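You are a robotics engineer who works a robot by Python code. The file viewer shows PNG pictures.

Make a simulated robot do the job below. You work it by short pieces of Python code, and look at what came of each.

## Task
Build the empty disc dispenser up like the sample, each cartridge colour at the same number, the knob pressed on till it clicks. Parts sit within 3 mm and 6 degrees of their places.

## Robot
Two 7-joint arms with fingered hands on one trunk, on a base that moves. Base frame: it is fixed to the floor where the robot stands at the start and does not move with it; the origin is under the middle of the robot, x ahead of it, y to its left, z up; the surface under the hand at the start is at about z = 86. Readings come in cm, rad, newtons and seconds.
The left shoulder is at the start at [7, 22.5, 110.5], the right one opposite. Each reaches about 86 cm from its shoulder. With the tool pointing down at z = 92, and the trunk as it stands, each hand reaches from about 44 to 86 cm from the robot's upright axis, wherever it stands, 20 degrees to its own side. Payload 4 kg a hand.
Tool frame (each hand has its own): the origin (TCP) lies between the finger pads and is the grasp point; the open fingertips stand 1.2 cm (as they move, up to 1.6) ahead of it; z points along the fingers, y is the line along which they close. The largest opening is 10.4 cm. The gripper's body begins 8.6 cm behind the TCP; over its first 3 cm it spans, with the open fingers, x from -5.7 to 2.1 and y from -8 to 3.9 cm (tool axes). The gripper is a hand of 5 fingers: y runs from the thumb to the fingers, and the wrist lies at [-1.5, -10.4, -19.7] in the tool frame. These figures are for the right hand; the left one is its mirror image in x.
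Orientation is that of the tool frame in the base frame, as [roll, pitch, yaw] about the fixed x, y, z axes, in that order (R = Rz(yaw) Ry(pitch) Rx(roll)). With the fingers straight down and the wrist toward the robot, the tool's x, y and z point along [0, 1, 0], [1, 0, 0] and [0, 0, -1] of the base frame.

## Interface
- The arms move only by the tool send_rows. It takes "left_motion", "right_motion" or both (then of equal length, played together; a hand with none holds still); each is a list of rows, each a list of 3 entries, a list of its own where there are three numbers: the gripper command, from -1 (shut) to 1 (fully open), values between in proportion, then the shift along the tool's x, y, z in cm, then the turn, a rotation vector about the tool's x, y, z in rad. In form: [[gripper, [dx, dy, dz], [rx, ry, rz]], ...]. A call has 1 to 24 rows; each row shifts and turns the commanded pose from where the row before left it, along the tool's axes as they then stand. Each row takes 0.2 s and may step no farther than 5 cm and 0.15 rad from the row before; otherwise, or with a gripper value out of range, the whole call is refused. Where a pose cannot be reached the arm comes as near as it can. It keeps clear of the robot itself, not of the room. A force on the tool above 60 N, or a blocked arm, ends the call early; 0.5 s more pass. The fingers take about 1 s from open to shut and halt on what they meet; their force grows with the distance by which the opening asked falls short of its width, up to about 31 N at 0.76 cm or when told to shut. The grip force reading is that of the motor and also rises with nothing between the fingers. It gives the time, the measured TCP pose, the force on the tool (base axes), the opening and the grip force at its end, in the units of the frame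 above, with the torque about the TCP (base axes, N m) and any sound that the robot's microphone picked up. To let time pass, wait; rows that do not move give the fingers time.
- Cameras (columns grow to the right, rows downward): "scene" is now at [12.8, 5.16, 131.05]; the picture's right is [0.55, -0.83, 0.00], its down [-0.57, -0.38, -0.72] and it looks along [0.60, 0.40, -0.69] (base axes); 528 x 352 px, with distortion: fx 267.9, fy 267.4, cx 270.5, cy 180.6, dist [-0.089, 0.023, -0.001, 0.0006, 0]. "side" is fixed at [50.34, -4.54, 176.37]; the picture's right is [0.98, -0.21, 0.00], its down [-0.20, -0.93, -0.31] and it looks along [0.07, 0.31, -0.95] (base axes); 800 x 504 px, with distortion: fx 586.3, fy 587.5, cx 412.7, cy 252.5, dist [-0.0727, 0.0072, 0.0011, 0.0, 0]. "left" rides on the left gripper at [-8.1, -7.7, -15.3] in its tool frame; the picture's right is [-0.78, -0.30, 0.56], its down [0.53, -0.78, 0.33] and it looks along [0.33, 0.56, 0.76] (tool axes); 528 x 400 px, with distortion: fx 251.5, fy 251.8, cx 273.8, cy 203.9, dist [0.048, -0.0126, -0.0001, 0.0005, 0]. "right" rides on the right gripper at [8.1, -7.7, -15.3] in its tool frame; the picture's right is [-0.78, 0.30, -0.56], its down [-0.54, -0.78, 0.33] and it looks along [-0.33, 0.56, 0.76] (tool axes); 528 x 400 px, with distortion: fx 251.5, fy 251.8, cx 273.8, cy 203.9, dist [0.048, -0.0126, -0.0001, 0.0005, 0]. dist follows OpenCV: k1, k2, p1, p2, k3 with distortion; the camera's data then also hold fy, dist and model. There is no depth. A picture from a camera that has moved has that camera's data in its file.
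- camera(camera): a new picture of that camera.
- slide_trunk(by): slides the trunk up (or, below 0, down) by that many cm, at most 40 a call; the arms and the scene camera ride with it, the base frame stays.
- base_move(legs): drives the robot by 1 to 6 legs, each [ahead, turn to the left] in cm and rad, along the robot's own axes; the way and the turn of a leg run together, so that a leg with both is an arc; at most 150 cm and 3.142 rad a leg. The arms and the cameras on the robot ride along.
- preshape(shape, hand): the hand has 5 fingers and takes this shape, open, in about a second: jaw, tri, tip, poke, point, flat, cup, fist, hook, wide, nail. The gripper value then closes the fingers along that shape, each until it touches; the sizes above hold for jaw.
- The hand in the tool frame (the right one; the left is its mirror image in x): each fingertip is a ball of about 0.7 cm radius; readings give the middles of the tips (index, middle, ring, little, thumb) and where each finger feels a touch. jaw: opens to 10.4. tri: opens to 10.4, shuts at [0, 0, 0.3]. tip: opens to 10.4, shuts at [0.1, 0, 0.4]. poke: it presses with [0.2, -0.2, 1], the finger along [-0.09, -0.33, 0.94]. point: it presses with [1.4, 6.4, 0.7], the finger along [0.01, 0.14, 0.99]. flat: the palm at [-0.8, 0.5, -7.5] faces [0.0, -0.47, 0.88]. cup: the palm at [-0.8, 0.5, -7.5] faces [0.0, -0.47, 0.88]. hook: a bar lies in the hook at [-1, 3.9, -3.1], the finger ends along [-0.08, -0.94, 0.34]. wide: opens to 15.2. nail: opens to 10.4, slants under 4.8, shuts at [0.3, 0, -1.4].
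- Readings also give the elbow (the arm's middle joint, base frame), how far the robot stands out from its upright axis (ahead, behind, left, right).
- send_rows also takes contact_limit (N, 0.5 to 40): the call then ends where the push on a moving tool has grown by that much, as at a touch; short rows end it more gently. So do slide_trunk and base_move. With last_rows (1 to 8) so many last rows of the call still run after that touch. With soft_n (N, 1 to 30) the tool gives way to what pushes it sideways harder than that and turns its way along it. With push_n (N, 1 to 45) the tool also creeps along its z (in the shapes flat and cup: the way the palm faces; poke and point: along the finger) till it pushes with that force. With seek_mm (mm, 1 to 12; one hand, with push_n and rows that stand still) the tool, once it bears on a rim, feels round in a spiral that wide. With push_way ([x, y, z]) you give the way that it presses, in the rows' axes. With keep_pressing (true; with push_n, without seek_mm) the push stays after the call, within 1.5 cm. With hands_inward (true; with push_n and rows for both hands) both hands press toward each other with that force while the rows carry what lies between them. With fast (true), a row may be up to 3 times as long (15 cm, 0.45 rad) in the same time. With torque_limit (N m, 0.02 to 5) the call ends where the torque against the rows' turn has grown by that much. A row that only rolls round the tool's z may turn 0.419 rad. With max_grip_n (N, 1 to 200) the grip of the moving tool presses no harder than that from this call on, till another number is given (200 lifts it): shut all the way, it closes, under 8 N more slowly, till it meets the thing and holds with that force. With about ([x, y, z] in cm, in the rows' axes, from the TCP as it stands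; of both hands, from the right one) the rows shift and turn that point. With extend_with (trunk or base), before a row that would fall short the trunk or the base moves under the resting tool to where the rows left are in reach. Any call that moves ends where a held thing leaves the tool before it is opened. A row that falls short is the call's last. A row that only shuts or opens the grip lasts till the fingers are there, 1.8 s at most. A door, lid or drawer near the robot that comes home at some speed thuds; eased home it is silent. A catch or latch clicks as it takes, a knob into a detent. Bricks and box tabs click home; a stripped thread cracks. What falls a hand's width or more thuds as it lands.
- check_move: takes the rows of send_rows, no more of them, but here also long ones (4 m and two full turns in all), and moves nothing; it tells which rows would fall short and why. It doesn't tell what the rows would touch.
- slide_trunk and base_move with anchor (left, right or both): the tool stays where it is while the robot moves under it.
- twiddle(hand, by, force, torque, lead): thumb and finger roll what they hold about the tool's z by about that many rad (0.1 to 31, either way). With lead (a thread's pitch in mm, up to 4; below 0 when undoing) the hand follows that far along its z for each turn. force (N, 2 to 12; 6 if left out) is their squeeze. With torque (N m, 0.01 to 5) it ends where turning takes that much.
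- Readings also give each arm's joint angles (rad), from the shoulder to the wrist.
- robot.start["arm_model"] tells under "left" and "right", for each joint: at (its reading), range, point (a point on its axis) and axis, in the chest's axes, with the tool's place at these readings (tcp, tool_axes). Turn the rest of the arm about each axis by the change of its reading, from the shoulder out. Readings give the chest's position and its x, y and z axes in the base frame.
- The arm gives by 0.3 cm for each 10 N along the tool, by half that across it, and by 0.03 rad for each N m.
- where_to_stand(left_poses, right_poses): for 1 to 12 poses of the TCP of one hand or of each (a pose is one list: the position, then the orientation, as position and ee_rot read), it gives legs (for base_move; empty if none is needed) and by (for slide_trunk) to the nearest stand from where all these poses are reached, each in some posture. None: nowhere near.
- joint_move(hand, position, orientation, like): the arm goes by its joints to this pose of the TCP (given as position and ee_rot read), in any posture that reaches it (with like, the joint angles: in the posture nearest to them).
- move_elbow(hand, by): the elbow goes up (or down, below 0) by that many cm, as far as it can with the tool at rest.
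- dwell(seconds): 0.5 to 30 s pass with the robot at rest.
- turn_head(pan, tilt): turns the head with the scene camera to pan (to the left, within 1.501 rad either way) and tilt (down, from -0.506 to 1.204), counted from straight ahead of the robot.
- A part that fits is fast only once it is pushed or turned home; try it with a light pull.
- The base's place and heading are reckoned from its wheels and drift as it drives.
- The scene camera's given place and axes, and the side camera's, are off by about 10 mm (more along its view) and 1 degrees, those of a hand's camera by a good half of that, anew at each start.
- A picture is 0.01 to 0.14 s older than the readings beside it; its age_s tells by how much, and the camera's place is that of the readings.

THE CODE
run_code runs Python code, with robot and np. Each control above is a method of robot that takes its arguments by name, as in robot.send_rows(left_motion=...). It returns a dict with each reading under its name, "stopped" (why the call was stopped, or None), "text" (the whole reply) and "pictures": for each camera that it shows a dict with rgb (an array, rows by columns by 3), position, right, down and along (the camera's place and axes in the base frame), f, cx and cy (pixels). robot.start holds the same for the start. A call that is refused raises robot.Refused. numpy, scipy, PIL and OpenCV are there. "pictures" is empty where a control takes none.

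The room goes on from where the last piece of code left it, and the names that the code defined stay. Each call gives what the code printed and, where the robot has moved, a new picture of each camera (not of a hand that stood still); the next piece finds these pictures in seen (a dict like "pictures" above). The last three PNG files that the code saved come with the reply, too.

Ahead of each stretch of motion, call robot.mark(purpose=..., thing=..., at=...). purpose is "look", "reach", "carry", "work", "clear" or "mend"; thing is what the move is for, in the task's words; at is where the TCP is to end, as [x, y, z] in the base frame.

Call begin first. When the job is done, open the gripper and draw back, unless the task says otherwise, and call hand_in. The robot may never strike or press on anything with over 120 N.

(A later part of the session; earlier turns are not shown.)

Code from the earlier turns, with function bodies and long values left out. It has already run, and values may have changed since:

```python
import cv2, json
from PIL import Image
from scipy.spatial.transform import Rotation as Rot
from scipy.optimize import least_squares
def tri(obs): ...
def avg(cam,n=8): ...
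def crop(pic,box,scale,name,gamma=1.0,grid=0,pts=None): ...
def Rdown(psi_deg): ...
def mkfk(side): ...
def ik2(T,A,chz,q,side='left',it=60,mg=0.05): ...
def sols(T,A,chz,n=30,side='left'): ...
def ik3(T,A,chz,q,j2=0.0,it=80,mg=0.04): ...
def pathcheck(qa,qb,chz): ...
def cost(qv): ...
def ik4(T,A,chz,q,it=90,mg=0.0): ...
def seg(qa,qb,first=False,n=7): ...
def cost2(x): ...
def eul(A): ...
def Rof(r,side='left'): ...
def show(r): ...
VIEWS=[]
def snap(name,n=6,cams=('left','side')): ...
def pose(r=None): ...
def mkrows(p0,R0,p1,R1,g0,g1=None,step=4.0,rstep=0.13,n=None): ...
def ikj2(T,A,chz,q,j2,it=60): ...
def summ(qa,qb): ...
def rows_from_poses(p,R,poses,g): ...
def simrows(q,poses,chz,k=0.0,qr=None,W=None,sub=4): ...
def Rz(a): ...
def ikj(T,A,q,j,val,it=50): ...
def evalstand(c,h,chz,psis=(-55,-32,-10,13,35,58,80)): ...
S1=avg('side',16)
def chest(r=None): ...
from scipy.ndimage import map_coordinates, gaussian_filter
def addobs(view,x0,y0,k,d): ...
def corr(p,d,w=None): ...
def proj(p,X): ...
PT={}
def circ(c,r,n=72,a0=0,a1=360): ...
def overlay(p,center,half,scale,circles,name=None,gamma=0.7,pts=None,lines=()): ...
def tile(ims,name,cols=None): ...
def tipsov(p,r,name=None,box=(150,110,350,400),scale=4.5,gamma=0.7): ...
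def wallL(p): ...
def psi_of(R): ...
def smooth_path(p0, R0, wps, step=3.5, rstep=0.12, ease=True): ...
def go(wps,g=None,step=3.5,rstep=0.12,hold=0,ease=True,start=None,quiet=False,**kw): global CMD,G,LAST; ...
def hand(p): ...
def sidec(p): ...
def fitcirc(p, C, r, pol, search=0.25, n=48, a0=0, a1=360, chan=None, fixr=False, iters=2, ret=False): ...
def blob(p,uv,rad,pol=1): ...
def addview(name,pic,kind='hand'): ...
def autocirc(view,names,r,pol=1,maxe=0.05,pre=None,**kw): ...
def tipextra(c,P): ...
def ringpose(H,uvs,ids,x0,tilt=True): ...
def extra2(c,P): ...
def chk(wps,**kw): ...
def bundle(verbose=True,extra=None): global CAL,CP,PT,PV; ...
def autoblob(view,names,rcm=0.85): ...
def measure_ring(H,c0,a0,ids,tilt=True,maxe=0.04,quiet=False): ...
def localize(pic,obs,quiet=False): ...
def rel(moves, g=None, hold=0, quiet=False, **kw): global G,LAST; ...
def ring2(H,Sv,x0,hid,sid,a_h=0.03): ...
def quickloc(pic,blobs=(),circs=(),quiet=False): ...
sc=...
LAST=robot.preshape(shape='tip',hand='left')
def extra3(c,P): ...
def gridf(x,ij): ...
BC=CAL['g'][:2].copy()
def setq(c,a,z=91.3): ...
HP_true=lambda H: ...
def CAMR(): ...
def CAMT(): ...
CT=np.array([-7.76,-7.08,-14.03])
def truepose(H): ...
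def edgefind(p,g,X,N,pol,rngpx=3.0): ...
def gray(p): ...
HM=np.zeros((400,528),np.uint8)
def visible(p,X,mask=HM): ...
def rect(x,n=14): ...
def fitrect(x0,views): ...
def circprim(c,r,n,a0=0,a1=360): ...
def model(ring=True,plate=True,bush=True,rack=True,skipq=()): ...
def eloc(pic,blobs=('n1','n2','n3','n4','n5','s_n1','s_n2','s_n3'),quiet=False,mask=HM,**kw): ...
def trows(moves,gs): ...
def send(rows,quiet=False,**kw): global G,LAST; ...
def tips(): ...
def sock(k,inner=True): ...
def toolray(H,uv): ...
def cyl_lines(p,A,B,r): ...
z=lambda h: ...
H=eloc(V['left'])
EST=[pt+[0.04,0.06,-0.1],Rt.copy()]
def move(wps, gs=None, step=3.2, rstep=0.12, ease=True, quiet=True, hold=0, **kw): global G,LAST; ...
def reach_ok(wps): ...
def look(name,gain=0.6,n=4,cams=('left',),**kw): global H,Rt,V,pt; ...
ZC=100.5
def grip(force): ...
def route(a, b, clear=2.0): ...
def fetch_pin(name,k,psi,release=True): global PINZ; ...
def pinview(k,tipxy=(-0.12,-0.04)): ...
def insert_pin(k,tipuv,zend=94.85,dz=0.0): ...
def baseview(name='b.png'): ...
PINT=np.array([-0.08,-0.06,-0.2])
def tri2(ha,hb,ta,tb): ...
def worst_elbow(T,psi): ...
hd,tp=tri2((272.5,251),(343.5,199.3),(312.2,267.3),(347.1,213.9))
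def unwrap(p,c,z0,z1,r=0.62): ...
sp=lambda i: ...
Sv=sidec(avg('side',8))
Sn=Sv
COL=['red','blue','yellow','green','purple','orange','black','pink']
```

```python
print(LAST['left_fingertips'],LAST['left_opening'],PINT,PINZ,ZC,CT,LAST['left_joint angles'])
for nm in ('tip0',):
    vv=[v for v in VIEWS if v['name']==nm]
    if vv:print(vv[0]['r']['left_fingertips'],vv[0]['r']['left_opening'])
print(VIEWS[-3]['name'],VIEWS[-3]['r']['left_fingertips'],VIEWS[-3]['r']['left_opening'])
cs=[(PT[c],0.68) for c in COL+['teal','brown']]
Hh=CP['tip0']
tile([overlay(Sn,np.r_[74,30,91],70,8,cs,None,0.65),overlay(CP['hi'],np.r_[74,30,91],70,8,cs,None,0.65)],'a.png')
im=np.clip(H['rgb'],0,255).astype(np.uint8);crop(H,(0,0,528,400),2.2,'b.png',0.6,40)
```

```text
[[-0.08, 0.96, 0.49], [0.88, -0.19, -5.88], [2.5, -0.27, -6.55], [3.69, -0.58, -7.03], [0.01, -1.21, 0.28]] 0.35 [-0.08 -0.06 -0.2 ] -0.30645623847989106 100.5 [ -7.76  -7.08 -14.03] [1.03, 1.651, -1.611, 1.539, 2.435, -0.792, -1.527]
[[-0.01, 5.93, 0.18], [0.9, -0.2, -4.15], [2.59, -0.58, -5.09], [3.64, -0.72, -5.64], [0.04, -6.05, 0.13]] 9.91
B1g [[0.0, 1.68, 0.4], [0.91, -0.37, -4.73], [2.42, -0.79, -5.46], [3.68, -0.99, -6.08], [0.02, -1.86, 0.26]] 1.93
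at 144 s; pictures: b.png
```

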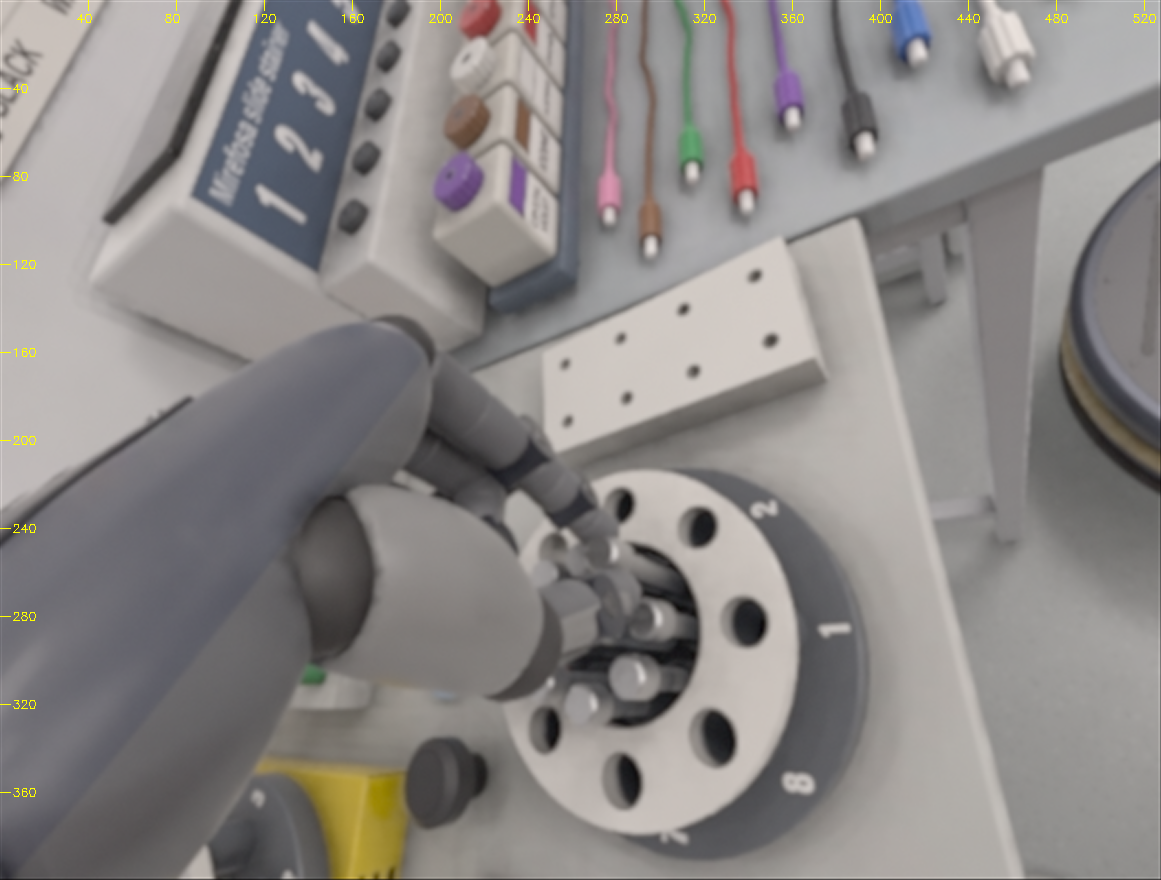

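```python
cs=[(PT[c],0.68) for c in COL+['teal','brown']]
Sc=corr(avg('scene',8),CAL['scene']) if 'scene' in CAL else None
print(CAL.keys())
tile([overlay(Sn,np.r_[74,30,91],66,8,cs,None,0.65)],'c.png')
best=[]
for i,v in enumerate(VIEWS):
    if 'left' in v:
        h=hand(v['left']);vis=visible(h,np.array([PT[c] for c in COL]));
        if vis.any():best.append((i,v['name'],[c for c,o in zip(COL,vis) if o],round(float(np.linalg.norm(h['position']-PT['green'])),1)))
for b in best:print(b)
```

```text
dict_keys(['hand', 'side', 'scene', 'old', 'g'])
(0, 'start', ['red', 'blue', 'yellow', 'green', 'purple', 'orange', 'black', 'pink'], 47.8)
(1, 'raised', ['red', 'blue', 'yellow', 'green', 'purple', 'orange', 'black', 'pink'], 71.2)
(4, 'hi', ['red', 'blue', 'yellow', 'purple', 'orange', 'black'], 55.0)
(5, 'hover0', ['red', 'blue', 'yellow', 'purple', 'orange', 'black'], 48.2)
(6, 'ringhover', ['blue', 'green', 'pink'], 30.3)
(9, 'ringover', ['blue', 'green', 'black', 'pink'], 32.1)
(16, 'tip0', ['red', 'blue', 'yellow', 'green', 'purple', 'orange', 'black', 'pink'], 34.1)
(17, 'pin1h', ['red', 'blue', 'green', 'orange', 'black', 'pink'], 31.2)
(18, 'pin1g', ['red', 'green', 'black'], 30.0)
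(24, 'B4g', ['red', 'green', 'orange', 'black', 'pink'], 32.7)
(25, 'B4s', ['green', 'black'], 28.2)
(26, 'ins5', ['green'], 26.4)
(27, 'B3g', ['red', 'blue', 'yellow', 'purple', 'orange', 'black', 'pink'], 38.1)
(28, 'B3s', ['red', 'blue', 'green', 'black', 'pink'], 34.5)
(29, 'ins7', ['blue', 'green', 'black', 'pink'], 32.9)
(30, 'A3g', ['red', 'blue', 'yellow', 'green', 'purple', 'orange', 'black', 'pink'], 36.5)
(31, 'A3s', ['red', 'blue', 'yellow', 'green', 'orange', 'black', 'pink'], 34.1)
(32, 'ins4', ['red', 'blue', 'green', 'black', 'pink'], 32.6)
(34, 'A2s', ['red', 'yellow', 'purple', 'orange', 'black'], 35.6)
(35, 'ins6', ['red', 'yellow', 'purple', 'orange', 'black'], 34.4)
(37, 'B2s', ['red', 'yellow', 'purple', 'orange'], 37.5)
(38, 'ins3', ['red', 'yellow', 'purple', 'orange'], 36.0)
at 144 s; pictures: c.png
```

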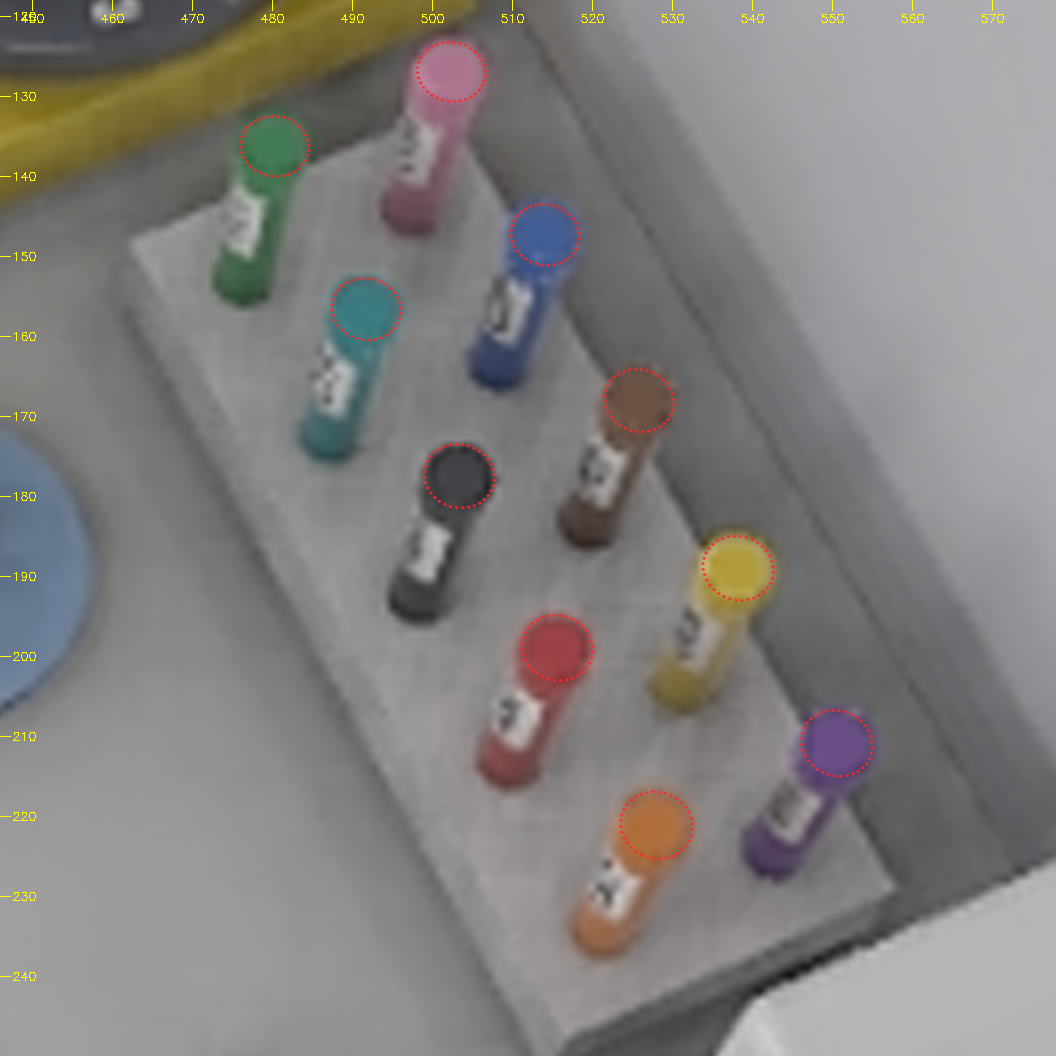

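```python
p,R=EST
robot.mark(purpose='clear',thing='pin',at=[p[0],p[1],101])
send([[-0.72,[0,0,0],[0,0,0]],[-0.66,[0,0,0],[0,0,0]]],quiet=True)
ok=move([(p+[0,0,1.2],R),(np.r_[p[:2],100.6],R)],ease=False)
Rp=Rdown(30);Tg=PT['green']+[0,0,-0.1]-Rp@[-0.12,-0.06,0]
robot.mark(purpose='reach',thing='green cartridge',at=Tg.tolist())
p,R=EST
wps=[(np.r_[p[:2]+(Tg[:2]-p[:2])*0.75,101.2],Rdown(18)),(Tg+[0,0,3.0],Rp)]
if ok and reach_ok(wps): ok=move(wps,[-0.45,None],quiet=False)
V=snap('greenh',6,('left','side'));H=hand(V['left']);pt,Rt=truepose(H);print(pt.round(2),EST[0].round(2))
cs=[(PT[c],0.68) for c in COL+['teal','brown']]
overlay(H,(300,220),170,3.2,cs+[(PT['plate'],0.51)],'a.png',0.6)
overlay(sidec(V['side']),np.r_[BC,92],42,11,[(sock(k)+[0,0,93.63],0.55) for k in range(1,9)],'b.png',0.65)
```

```text
t 150.6 stopped None pos [70.59, 38.05, 96.89] rot [3.137, 0.003, 2.091] F [0.0, 0.2, -0.4] T [-0.03, -0.01, 0.03] open 2.74 grip 0.0
  q [1.098, 1.171, -1.337, 1.072, 1.068, -0.773, 0.757] elbow [30.7, 32.45, 125.19] wall 17.8 chest [4.64, -17.12, 131.09]
[70.39 38.07 97.09] [70.44 38.07 96.94]
at 151 s; pictures: scene, left, side, a.png, b.png
```

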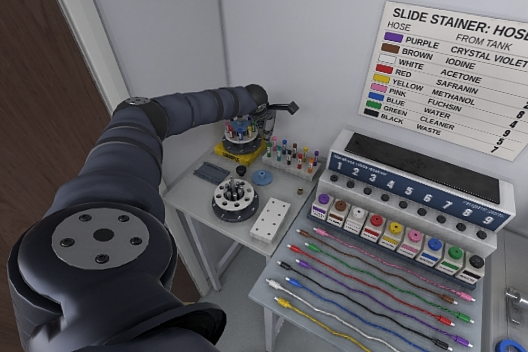

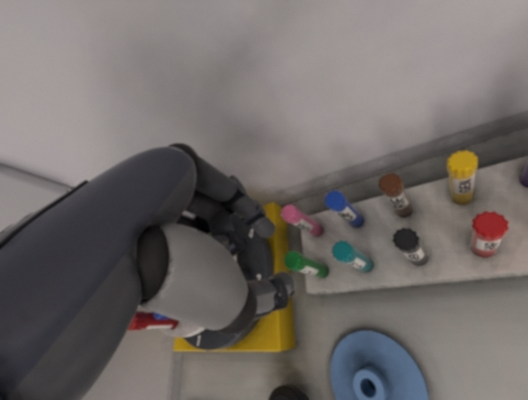

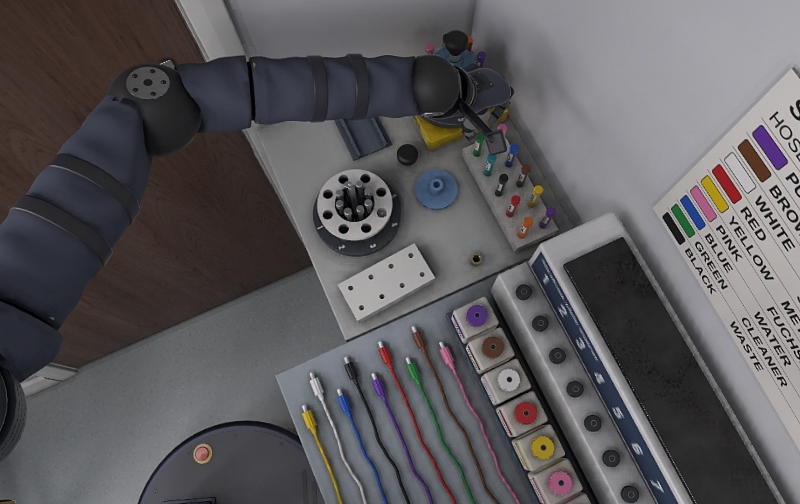

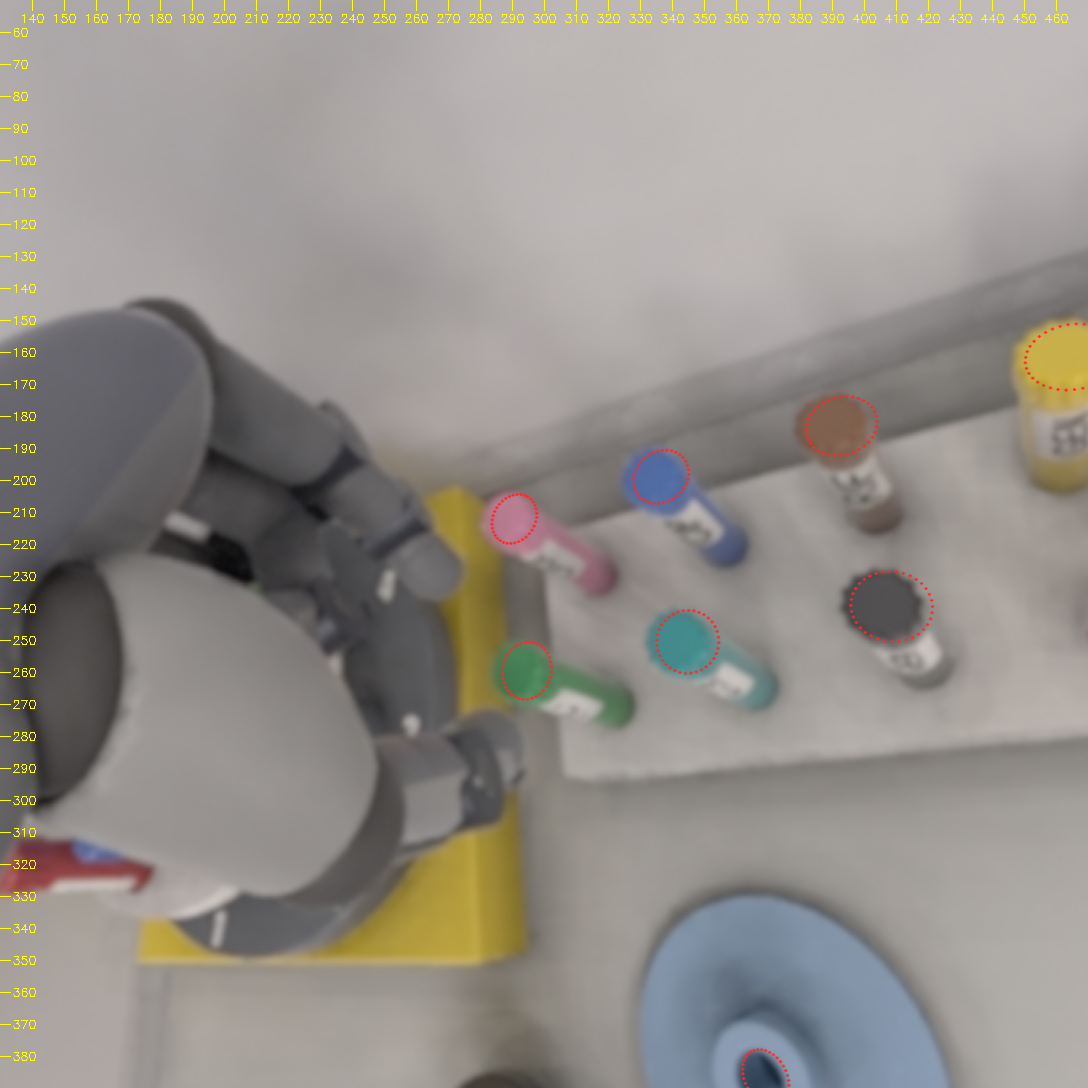

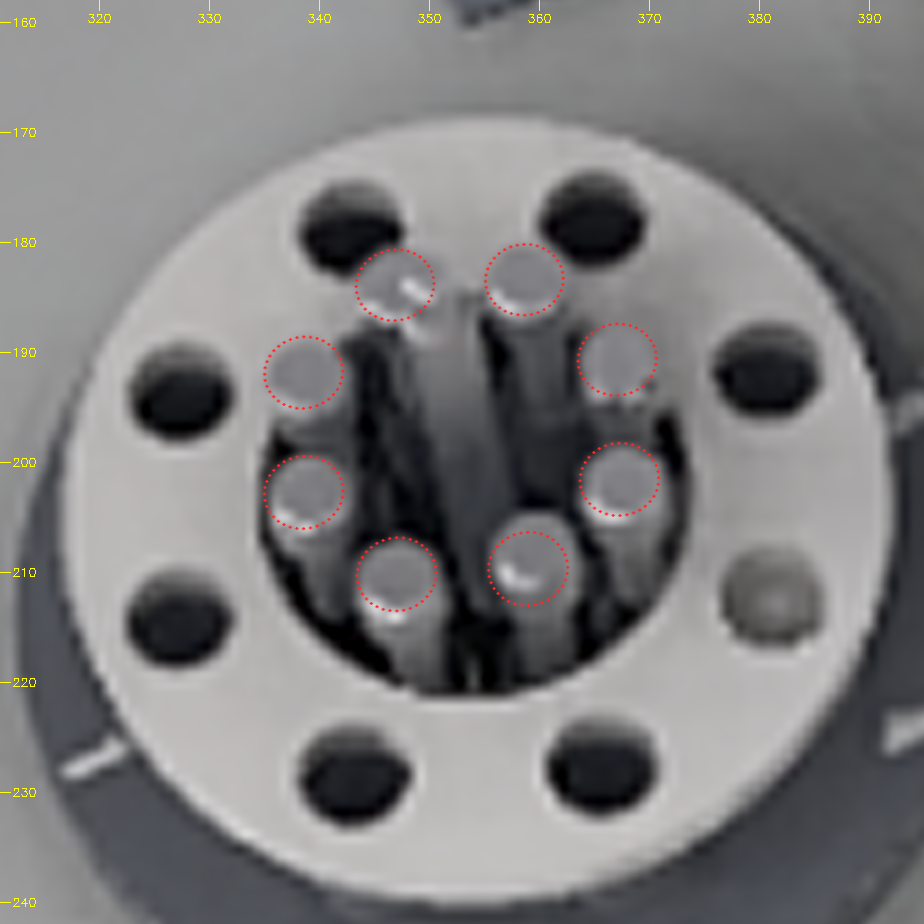

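```python
def sil(p,C,r,h,n=12):
    # silhouette points of an upright cap: far half of the top and both flanks
    a0=np.degrees(np.arctan2(*(C-p['position'])[1::-1]));a=np.radians(np.linspace(a0-90,a0+90,n));U=np.c_[np.cos(a),np.sin(a),0*a]
    X=[C+r*U];N=[U];T=[np.cross(U,[0,0,1.])]
    for u in (U[0],U[-1]):
        for t in (0.35,0.7):X.append([C+r*u-[0,0,h*t]]);N.append([u]);T.append([[0,0,1.]])
    return np.concatenate(X),np.concatenate(N),np.concatenate(T)
def cedge(p,X,N,T,rg):
    uv=proj(p,X);nv=proj(p,X+0.05*N)-uv;tv=proj(p,X+0.05*T)-uv;tv/=np.linalg.norm(tv,axis=1)[:,None]+1e-9
    n=np.c_[tv[:,1],-tv[:,0]];n*=np.sign((n*nv).sum(1))[:,None];s=np.arange(-rg-1.5,rg+1.51,0.25);P=uv[:,None]+s[None,:,None]*n[:,None]
    I=np.stack([map_coordinates(p['rgb'][...,c].astype(float),[P[...,1],P[...,0]],order=1,mode='nearest') for c in range(3)],-1)
    I=gaussian_filter(I,(0,2,0));w=I[:,-1]-I[:,0];m=np.linalg.norm(w,axis=1);D=np.gradient((I*w[:,None]).sum(-1)/(m[:,None]+1e-6),axis=1)*4
    k=np.clip(D.argmax(1),1,len(s)-2);i=np.arange(len(X));a,b,c=D[i,k-1],D[i,k],D[i,k+1];off=s[k]+0.25*np.clip((a-c)/(2*(a-2*b+c)-1e-9),-1,1)
    return uv+off[:,None]*n,n,(k>3)&(k<len(s)-4)&(m>14)
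def capfit(views,C,r=0.73,h=0.7,fixz=False,fixr=False):
    x=np.r_[C,r];z0=C[2]
    for rg in (3,2,1.5):
        ms=[]
        for p in views:
            X,N,T=sil(p,x[:3],x[3],h);e,n,ok=cedge(p,X,N,T,rg);ok&=visible(p,X,None);ms.append((p,e,n,ok))
        f=lambda y:np.concatenate([((proj(p,sil(p,y[:3],y[3],h)[0])-e)*n).sum(1)[ok] for p,e,n,ok in ms]+[[(y[2]-z0)*(50 if fixz else 0.5),(y[3]-r)*(50 if fixr else 2)]])
        s_=least_squares(f,x,loss='soft_l1',f_scale=0.3);x=s_.x
    return x,float(np.median(np.abs(s_.fun))),len(s_.fun)-2
ALL=COL+['teal','brown']
for c in ALL:
    if visible(H,PT[c][None])[0]:
        x,e,n=capfit([H],PT[c],fixz=True);xs,es,ns=capfit([Sn],PT[c],fixz=True);x2,e2,n2=capfit([Sn,H],PT[c]);print(c,(x[:3]-PT[c]).round(2),x[3].round(2),round(e,2),n,'| side',(xs[:3]-PT[c]).round(2),xs[3].round(2),'| both',(x2[:3]-PT[c]).round(2),x2[3].round(2),round(e2,2))
crop(H,(430,140,528,270),8,'a.png',0.6,10)
```

```text
red [-0.01  0.14 -0.  ] 0.7 0.17 16 | side [-0.02  0.01 -0.  ] 0.68 | both [ 0.08  0.12 -0.32] 0.71 0.11
blue [-0.01  0.24 -0.  ] 0.72 0.11 16 | side [-0.01  0.05 -0.  ] 0.68 | both [ 0.08  0.33 -0.24] 0.73 0.3
yellow [ 0.04  0.14 -0.  ] 0.72 0.15 16 | side [-0.01  0.02 -0.  ] 0.68 | both [ 0.1   0.13 -0.12] 0.72 0.27
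black [ 0.02  0.18 -0.  ] 0.68 0.22 16 | side [ 0.01  0.   -0.  ] 0.69 | both [ 0.17  0.27 -0.61] 0.71 0.14
pink [ 0.    0.26 -0.  ] 0.73 0.07 16 | side [-0.03  0.02 -0.  ] 0.71 | both [-0.44 -0.57  1.25] 0.67 0.26
teal [-0.01  0.23 -0.  ] 0.68 0.1 16 | side [ 0.    0.04 -0.  ] 0.69 | both [ 0.29  0.8  -1.54] 0.75 0.25
brown [ 0.08  0.23 -0.  ] 0.69 0.12 16 | side [ 0.04  0.07 -0.  ] 0.68 | both [ 0.17  0.26 -0.21] 0.69 0.24
at 151 s; pictures: a.png
```

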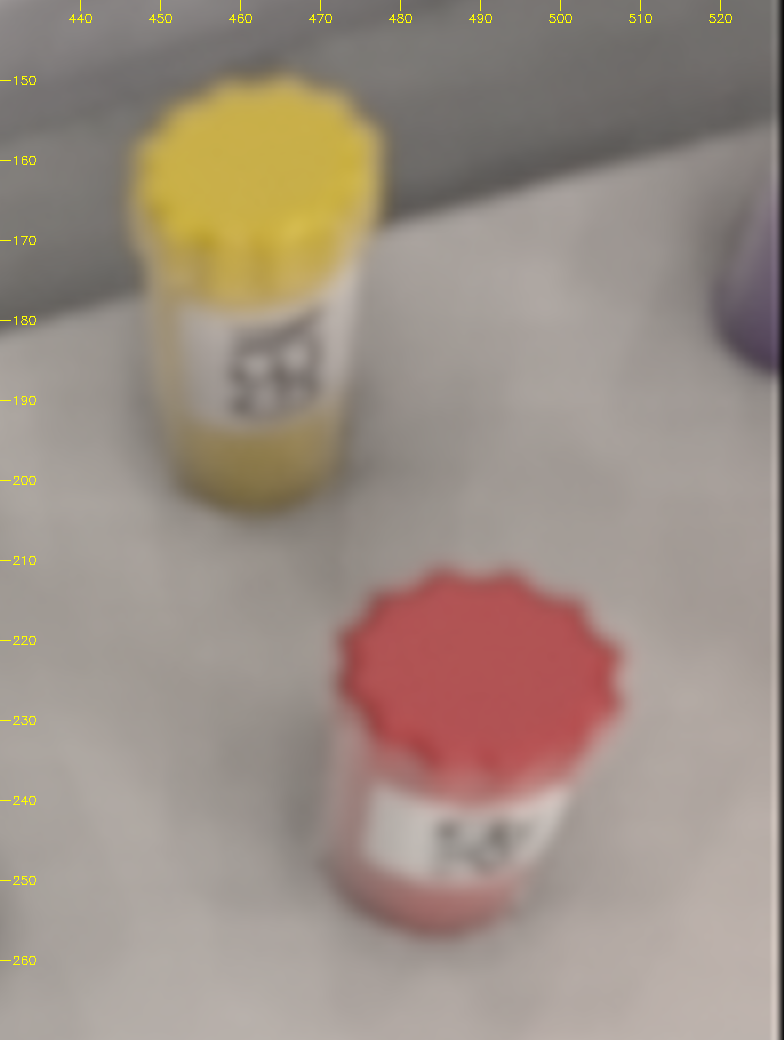

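```python
INRACK=list(ALL)
for c in ALL:
    xs,es,ns=capfit([Sn],PT[c],r=0.69,fixz=True);PT[c]=np.r_[xs[:2],PT[c][2]]
def cloc(pic,quiet=False,caps=None,**kw):
    caps=INRACK if caps is None else caps
    X0,N0,Pl=model(**kw);g=gray(pic);d=np.zeros(6)
    for it,rg in enumerate((4,2.5,1.5)):
        Hh=corr(pic,CAL['hand']+d);vis=visible(Hh,X0);Xs=[];Es=[];Ns=[]
        if vis.any():
            e,n,ok,b=edgefind(Hh,g,X0[vis],N0[vis],Pl[vis],rg);Xs.append(X0[vis][ok]);Es.append(e[ok]);Ns.append(n[ok])
        for c in caps:
            X,N,T=sil(Hh,PT[c],0.70,0.7);v=visible(Hh,X,HM2)
            if v.sum()>6:
                e,n,ok=cedge(Hh,X[v],N[v],T[v],rg);Xs.append(X[v][ok]);Es.append(e[ok]);Ns.append(n[ok])
        Xv,e,n=map(np.concatenate,(Xs,Es,Ns));sc_=(1.0,0.5,0.35)[it]
        def f(d_):
            r1=((proj(corr(pic,CAL['hand']+d_),Xv)-e)*n).sum(1);return np.r_[np.sign(r1)*np.sqrt(np.log1p((r1/sc_)**2))*sc_/0.6,d_[:3]/0.08,d_[3:]/0.002]
        d=least_squares(f,d,x_scale=[.1,.1,.1,.003,.003,.003]).x
    Hh=corr(pic,CAL['hand']+d);r1=((proj(Hh,Xv)-e)*n).sum(1)
    if not quiet:print('cloc d',d.round(3),'edges',int((np.abs(r1)<0.6).sum()),'/',len(r1))
    return Hh
HM2=HM.copy();HM2[:,283:]=0
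H=cloc(V['left']);pt,Rt=truepose(H);print(pt.round(2),EST[0].round(2),'green in tool',(Rt.T@(PT['green']-pt)).round(2))
print(capfit([H],PT['green'],r=0.7,fixz=True)[0]-np.r_[PT['green'],0])
overlay(H,(370,260),135,4,[(PT[c],0.7) for c in ALL]+[(PT['plate'],0.51)],'a.png',0.6);
```

```text
cloc d [ 0.156 -0.001  0.046  0.     0.002  0.001] edges 112 / 137
[70.43 37.95 96.96] [70.44 38.07 96.94] green in tool [-0.06 -0.03  2.91]
[ 0.00404206  0.16578012 -0.00000269  0.65454127]
at 151 s; pictures: a.png
```

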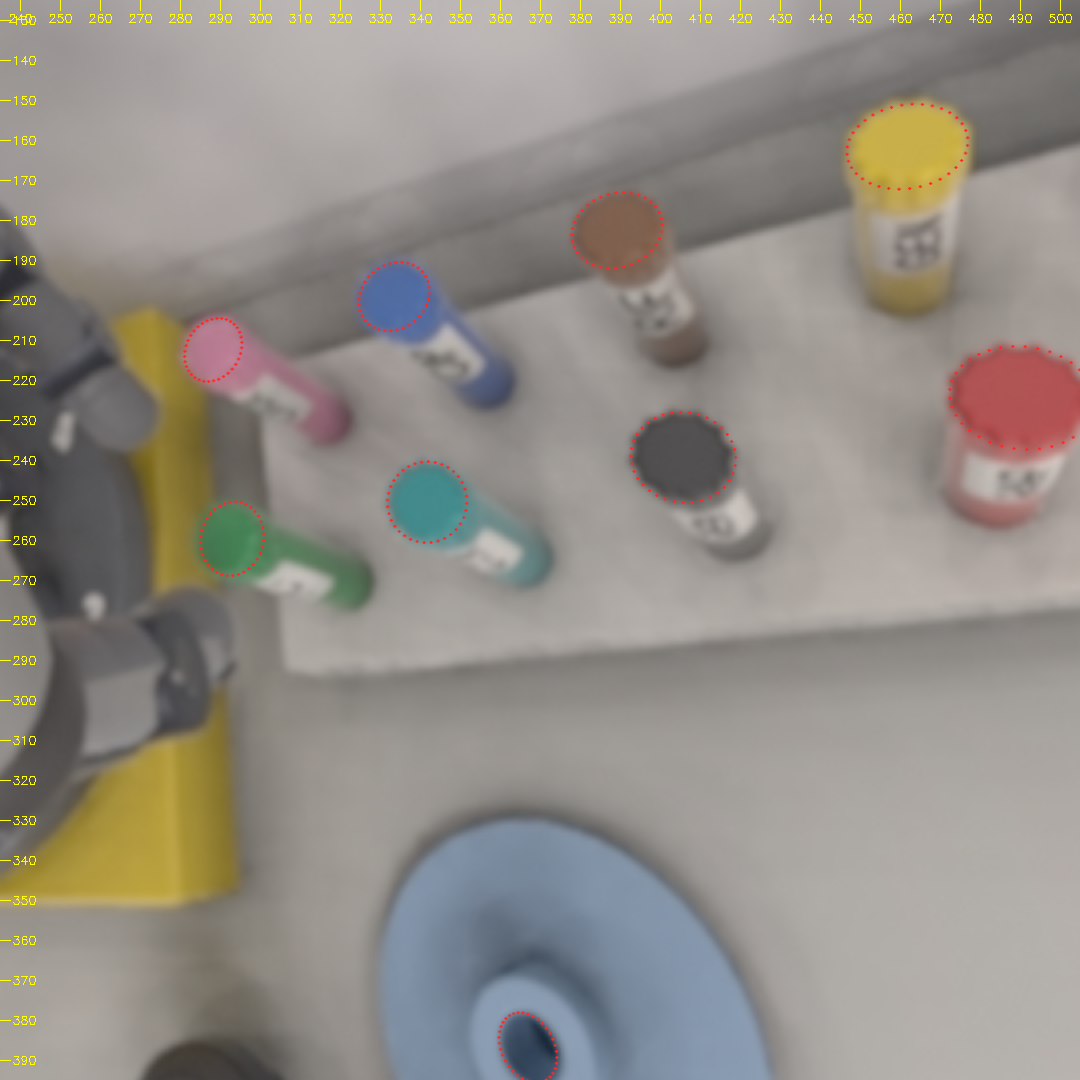

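```python
CAPT=np.array([-0.10,-0.06,-0.1])   # where the cap's top is to be in the tool frame
CL=7.45
SKIP=[];SEATED=[]
def look2(name,gain=0.6,n=4,cams=('left',)):
    global V,H,pt,Rt
    V=snap(name,n,cams);H=cloc(V['left']);pt,Rt=truepose(H);e=pt-EST[0];w=Rot.from_matrix(Rt@EST[1].T).as_rotvec()
    print(name,'true',pt.round(2),'true-est',e.round(2),np.degrees(w).round(2),'q',LAST['left_joint angles'],'wall',wallL(LAST['left_elbow']).round(1))
    EST[0]=EST[0]+gain*e;EST[1]=Rot.from_rotvec(w*gain*0.5).as_matrix()@EST[1]
EST[0]=EST[0]+0.6*(pt-EST[0])
Rp=Rdown(30);Tg=PT['green']-Rp@CAPT
ok=move([(Tg+[0,0,1.2],Rp),(Tg,Rp)])
INRACK.remove('green');look2('greeng',0.5);e=Rt.T@(PT['green']-pt)-CAPT;print('offset',e.round(2))
overlay(H,(285,255),45,11,[(PT['green'],0.7)],'a.png',0.6);
def cartview(k,capz,tipxy=(-0.1,-0.06)):
    hd=pt+Rt@[CAPT[0],CAPT[1],capz];tp=pt+Rt@[tipxy[0],tipxy[1],capz+CL];Sv=sidec(V['side'])
    cs=[(hd,0.7),(tp,0.6),(PT[f'q{k}'],0.78)]
    tile([overlay(H,(300,262),42,12,cs,None,0.6,lines=cyl_lines(H,hd+(tp-hd)*0.25,tp,0.61)),overlay(Sv,tp+[0,0,3],26,19.3,cs,None,0.6,lines=cyl_lines(Sv,hd+(tp-hd)*0.25,tp,0.61))],'b.png')
if ok and np.abs(e[:2]).max()<0.18 and abs(e[2])<0.25:
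    CAPZ=e[2]+CAPT[2]
    if grip(6):
        p,R=EST;Ts=sock(4,False)-Rp@[CAPT[0],CAPT[1],0];zh=91.3+CL+CAPZ+0.8
        robot.mark(purpose='carry',thing='green cartridge into socket 4',at=[Ts[0],Ts[1],95])
        u=Ts[:2]-p[:2];u/=np.linalg.norm(u)
        wps=[(p+[0,0,1],R),(p+[0,0,3.2],R),(np.r_[p[:2]+1.0*u,99],Rp),(np.r_[p[:2]+4*u,100.8],Rp),(np.r_[Ts[:2]-2*u,100.8],Rp),(Ts+[0,0,zh],Rp)]
        if reach_ok(wps) and move(wps):
            look('greens',0.7,6,('left','side'));print(LAST.get('left_touch'),LAST['left_opening']);cartview(4,CAPZ)
```

```text
cloc d [ 0.01   0.021  0.074 -0.001 -0.001  0.001] edges 91 / 104
greeng true [70.34 37.95 94.07] true-est [-0.11 -0.03  0.12] [ 0.01 -0.34 -0.24] q [1.047, 1.134, -1.34, 1.018, 1.059, -0.71, 0.77] wall 18.8
offset [-0.03  0.11  0.12]
  grip 0.97 6.6 [[-0.14, 0.53, 0.41], None, None, None, [-0.04, -0.87, 0.26]] [0.17, 0.23, -0.03]
eloc d [ 0.085 -0.054  0.084 -0.     0.001  0.   ] edges 143 / 158 blobs {'n2': 0.2, 'n3': 0.1, 'n4': 0.1, 's_n3': 0.1}
greens true [52.66 29.66 99.55] true-est [ 0.06 -0.11 -0.02] [-0.   -0.28 -0.22] q [0.927, 1.676, -1.375, 2.009, 0.716, -0.89, 1.398] wall 10.0
[[-0.15, 0.53, 0.38], None, None, None, [0.05, -0.77, 0.33]] 0.96
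at 156 s; pictures: scene, left, side, a.png
```

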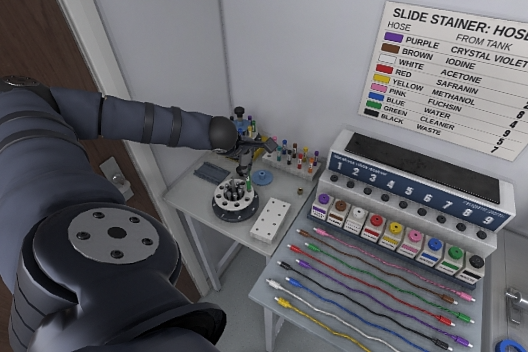

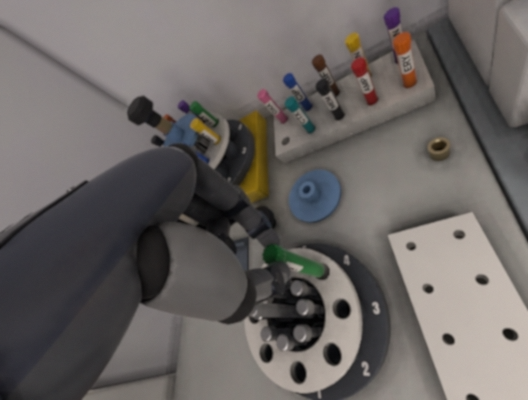

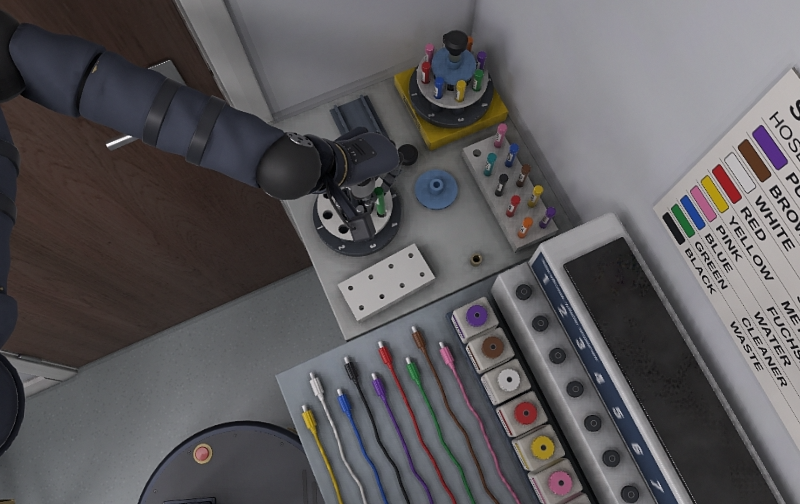

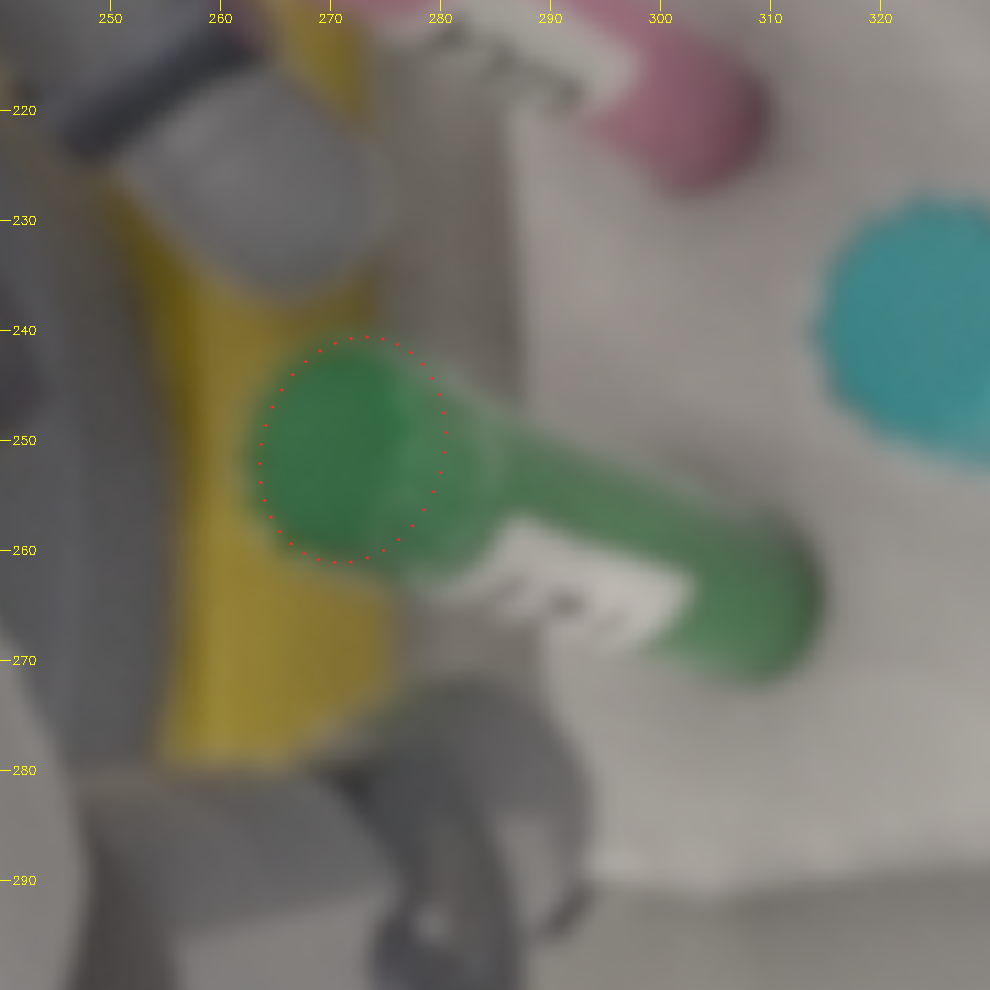

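```python
def cartview(k,capz,tipxy=(-0.1,-0.06),hxy=(-0.05,-0.12)):
    hd=pt+Rt@[hxy[0],hxy[1],capz];tp=pt+Rt@[tipxy[0],tipxy[1],capz+CL];Sv=sidec(V['side'])
    cs=[(hd,0.7),(tp,0.6),(PT[f'q{k}'],0.78)]
    tile([overlay(H,(300,262),42,11,cs,None,0.6,lines=cyl_lines(H,hd+(tp-hd)*0.25,tp,0.61)),overlay(Sv,tp+[0,0,3],24,19.25,cs,None,0.6,lines=cyl_lines(Sv,hd+(tp-hd)*0.25,tp,0.61))],'b.png')
cartview(4,CAPZ)
overlay(H,np.r_[BC,93],50,10,[(sock(k)+[0,0,93.63],0.55) for k in range(1,9)],'a.png',0.65);
```

```text
at 156 s; pictures: b.png, a.png
```

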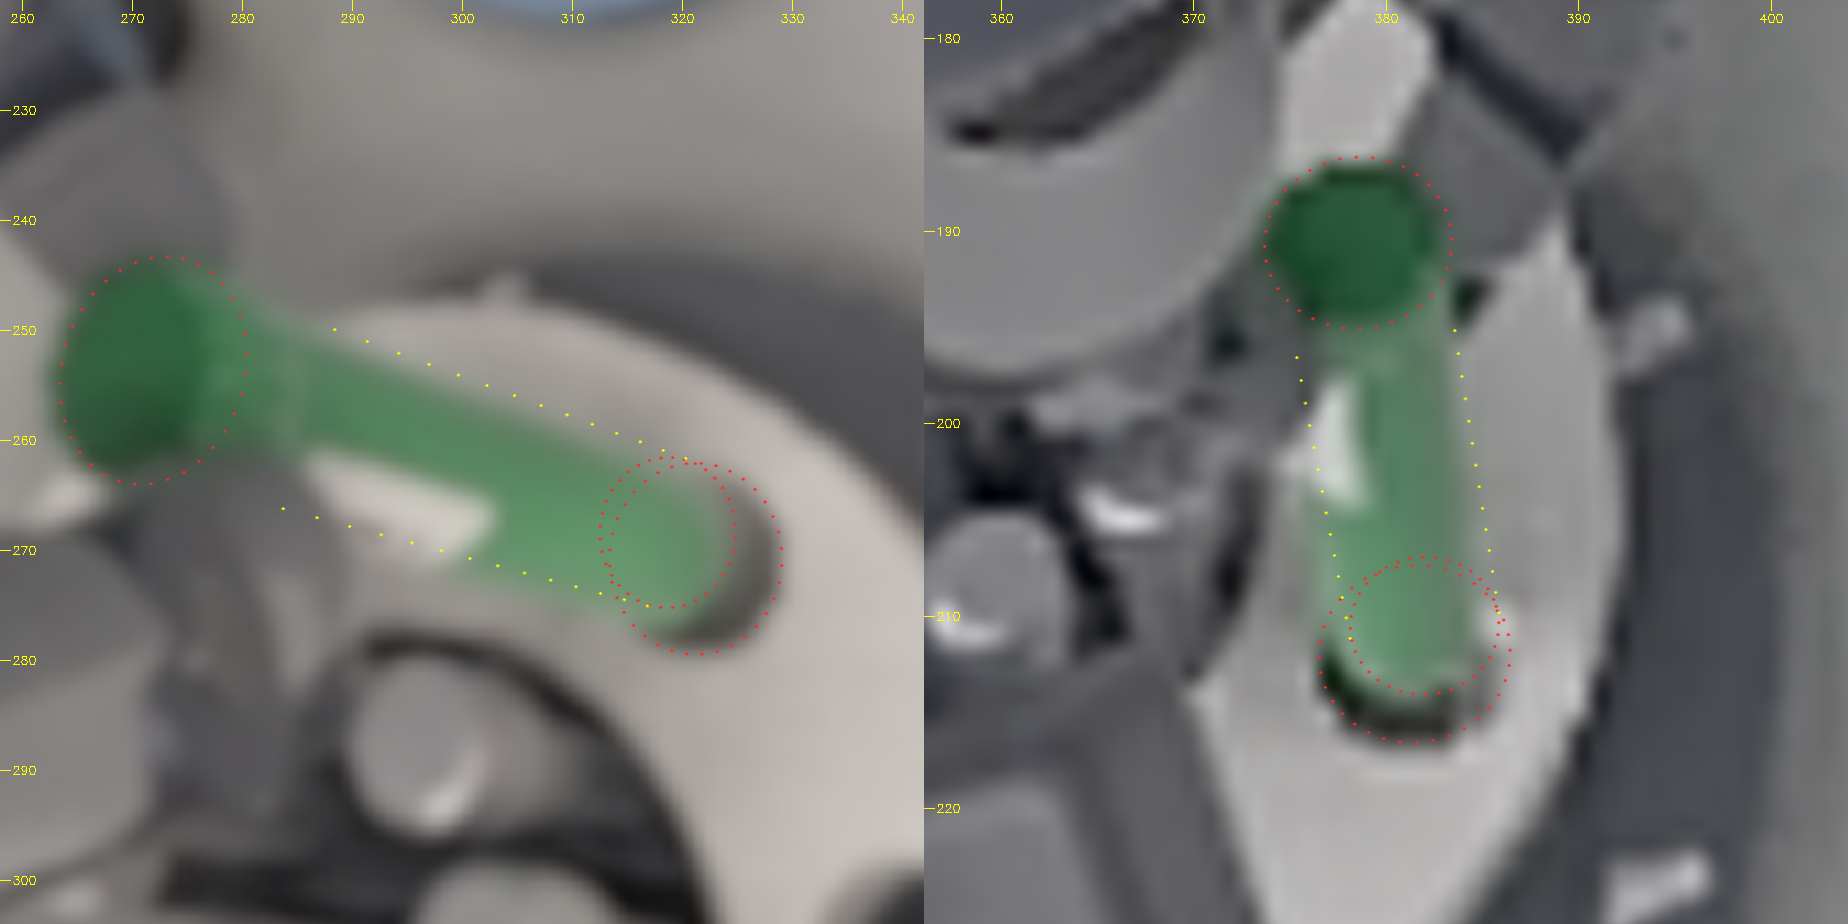

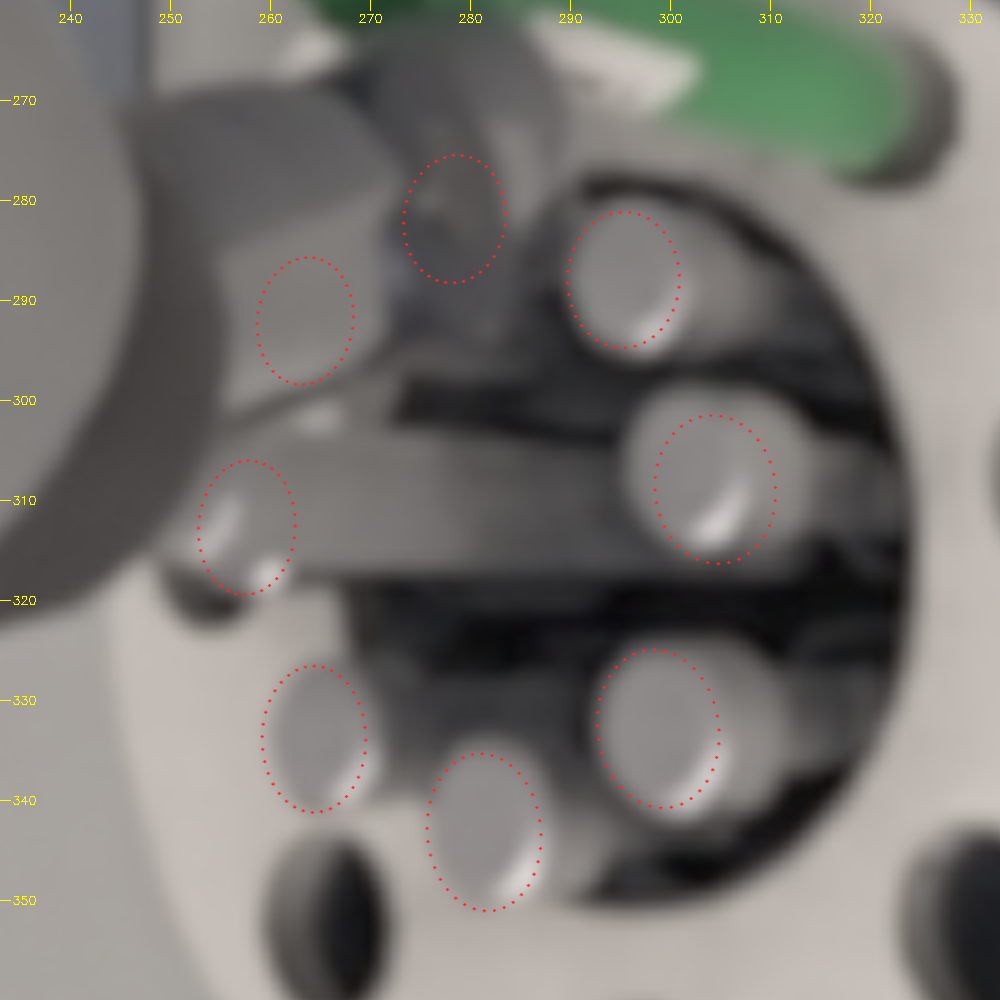

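```python
print([(i,v['name']) for i,v in enumerate(VIEWS)])
def vw(n): return [v for v in VIEWS if v['name']==n][-1]
ims=[]
for n in ('B3g','A3g','A2g','B2g'):
    h=hand(vw(n)['left']);ims.append(overlay(h,PT['B2'],30,8,[(PT['B2'],0.55)],None,0.65))
for n in ('B2s','ins3','B1s','greens'):
    h=hand(vw(n)['left']);X=sock(3)+[0,0,93.63 if n!='B2s' else 97];ims.append(overlay(h,X,30,8,[(sock(3)+[0,0,93.63],0.55)],None,0.65))
tile(ims,'a.png',4)
```

```text
[(0, 'start'), (1, 'raised'), (2, 'via1'), (3, 'via2'), (4, 'hi'), (5, 'hover0'), (6, 'ringhover'), (7, 'ringdown'), (8, 'ringgrip'), (9, 'ringover'), (10, 'ringlow'), (11, 'ringset'), (12, 'ringset2'), (13, 'ringset3'), (14, 'ringset4'), (15, 'ringrel'), (16, 'tip0'), (17, 'pin1h'), (18, 'pin1g'), (19, 'pin1s'), (20, 'pin1i'), (21, 'A1g'), (22, 'A1s'), (23, 'ins1'), (24, 'B4g'), (25, 'B4s'), (26, 'ins5'), (27, 'B3g'), (28, 'B3s'), (29, 'ins7'), (30, 'A3g'), (31, 'A3s'), (32, 'ins4'), (33, 'A2g'), (34, 'A2s'), (35, 'ins6'), (36, 'B2g'), (37, 'B2s'), (38, 'ins3'), (39, 'B1g'), (40, 'B1s'), (41, 'ins2'), (42, 'greenh'), (43, 'greeng'), (44, 'greens')]
at 156 s; pictures: a.png
```

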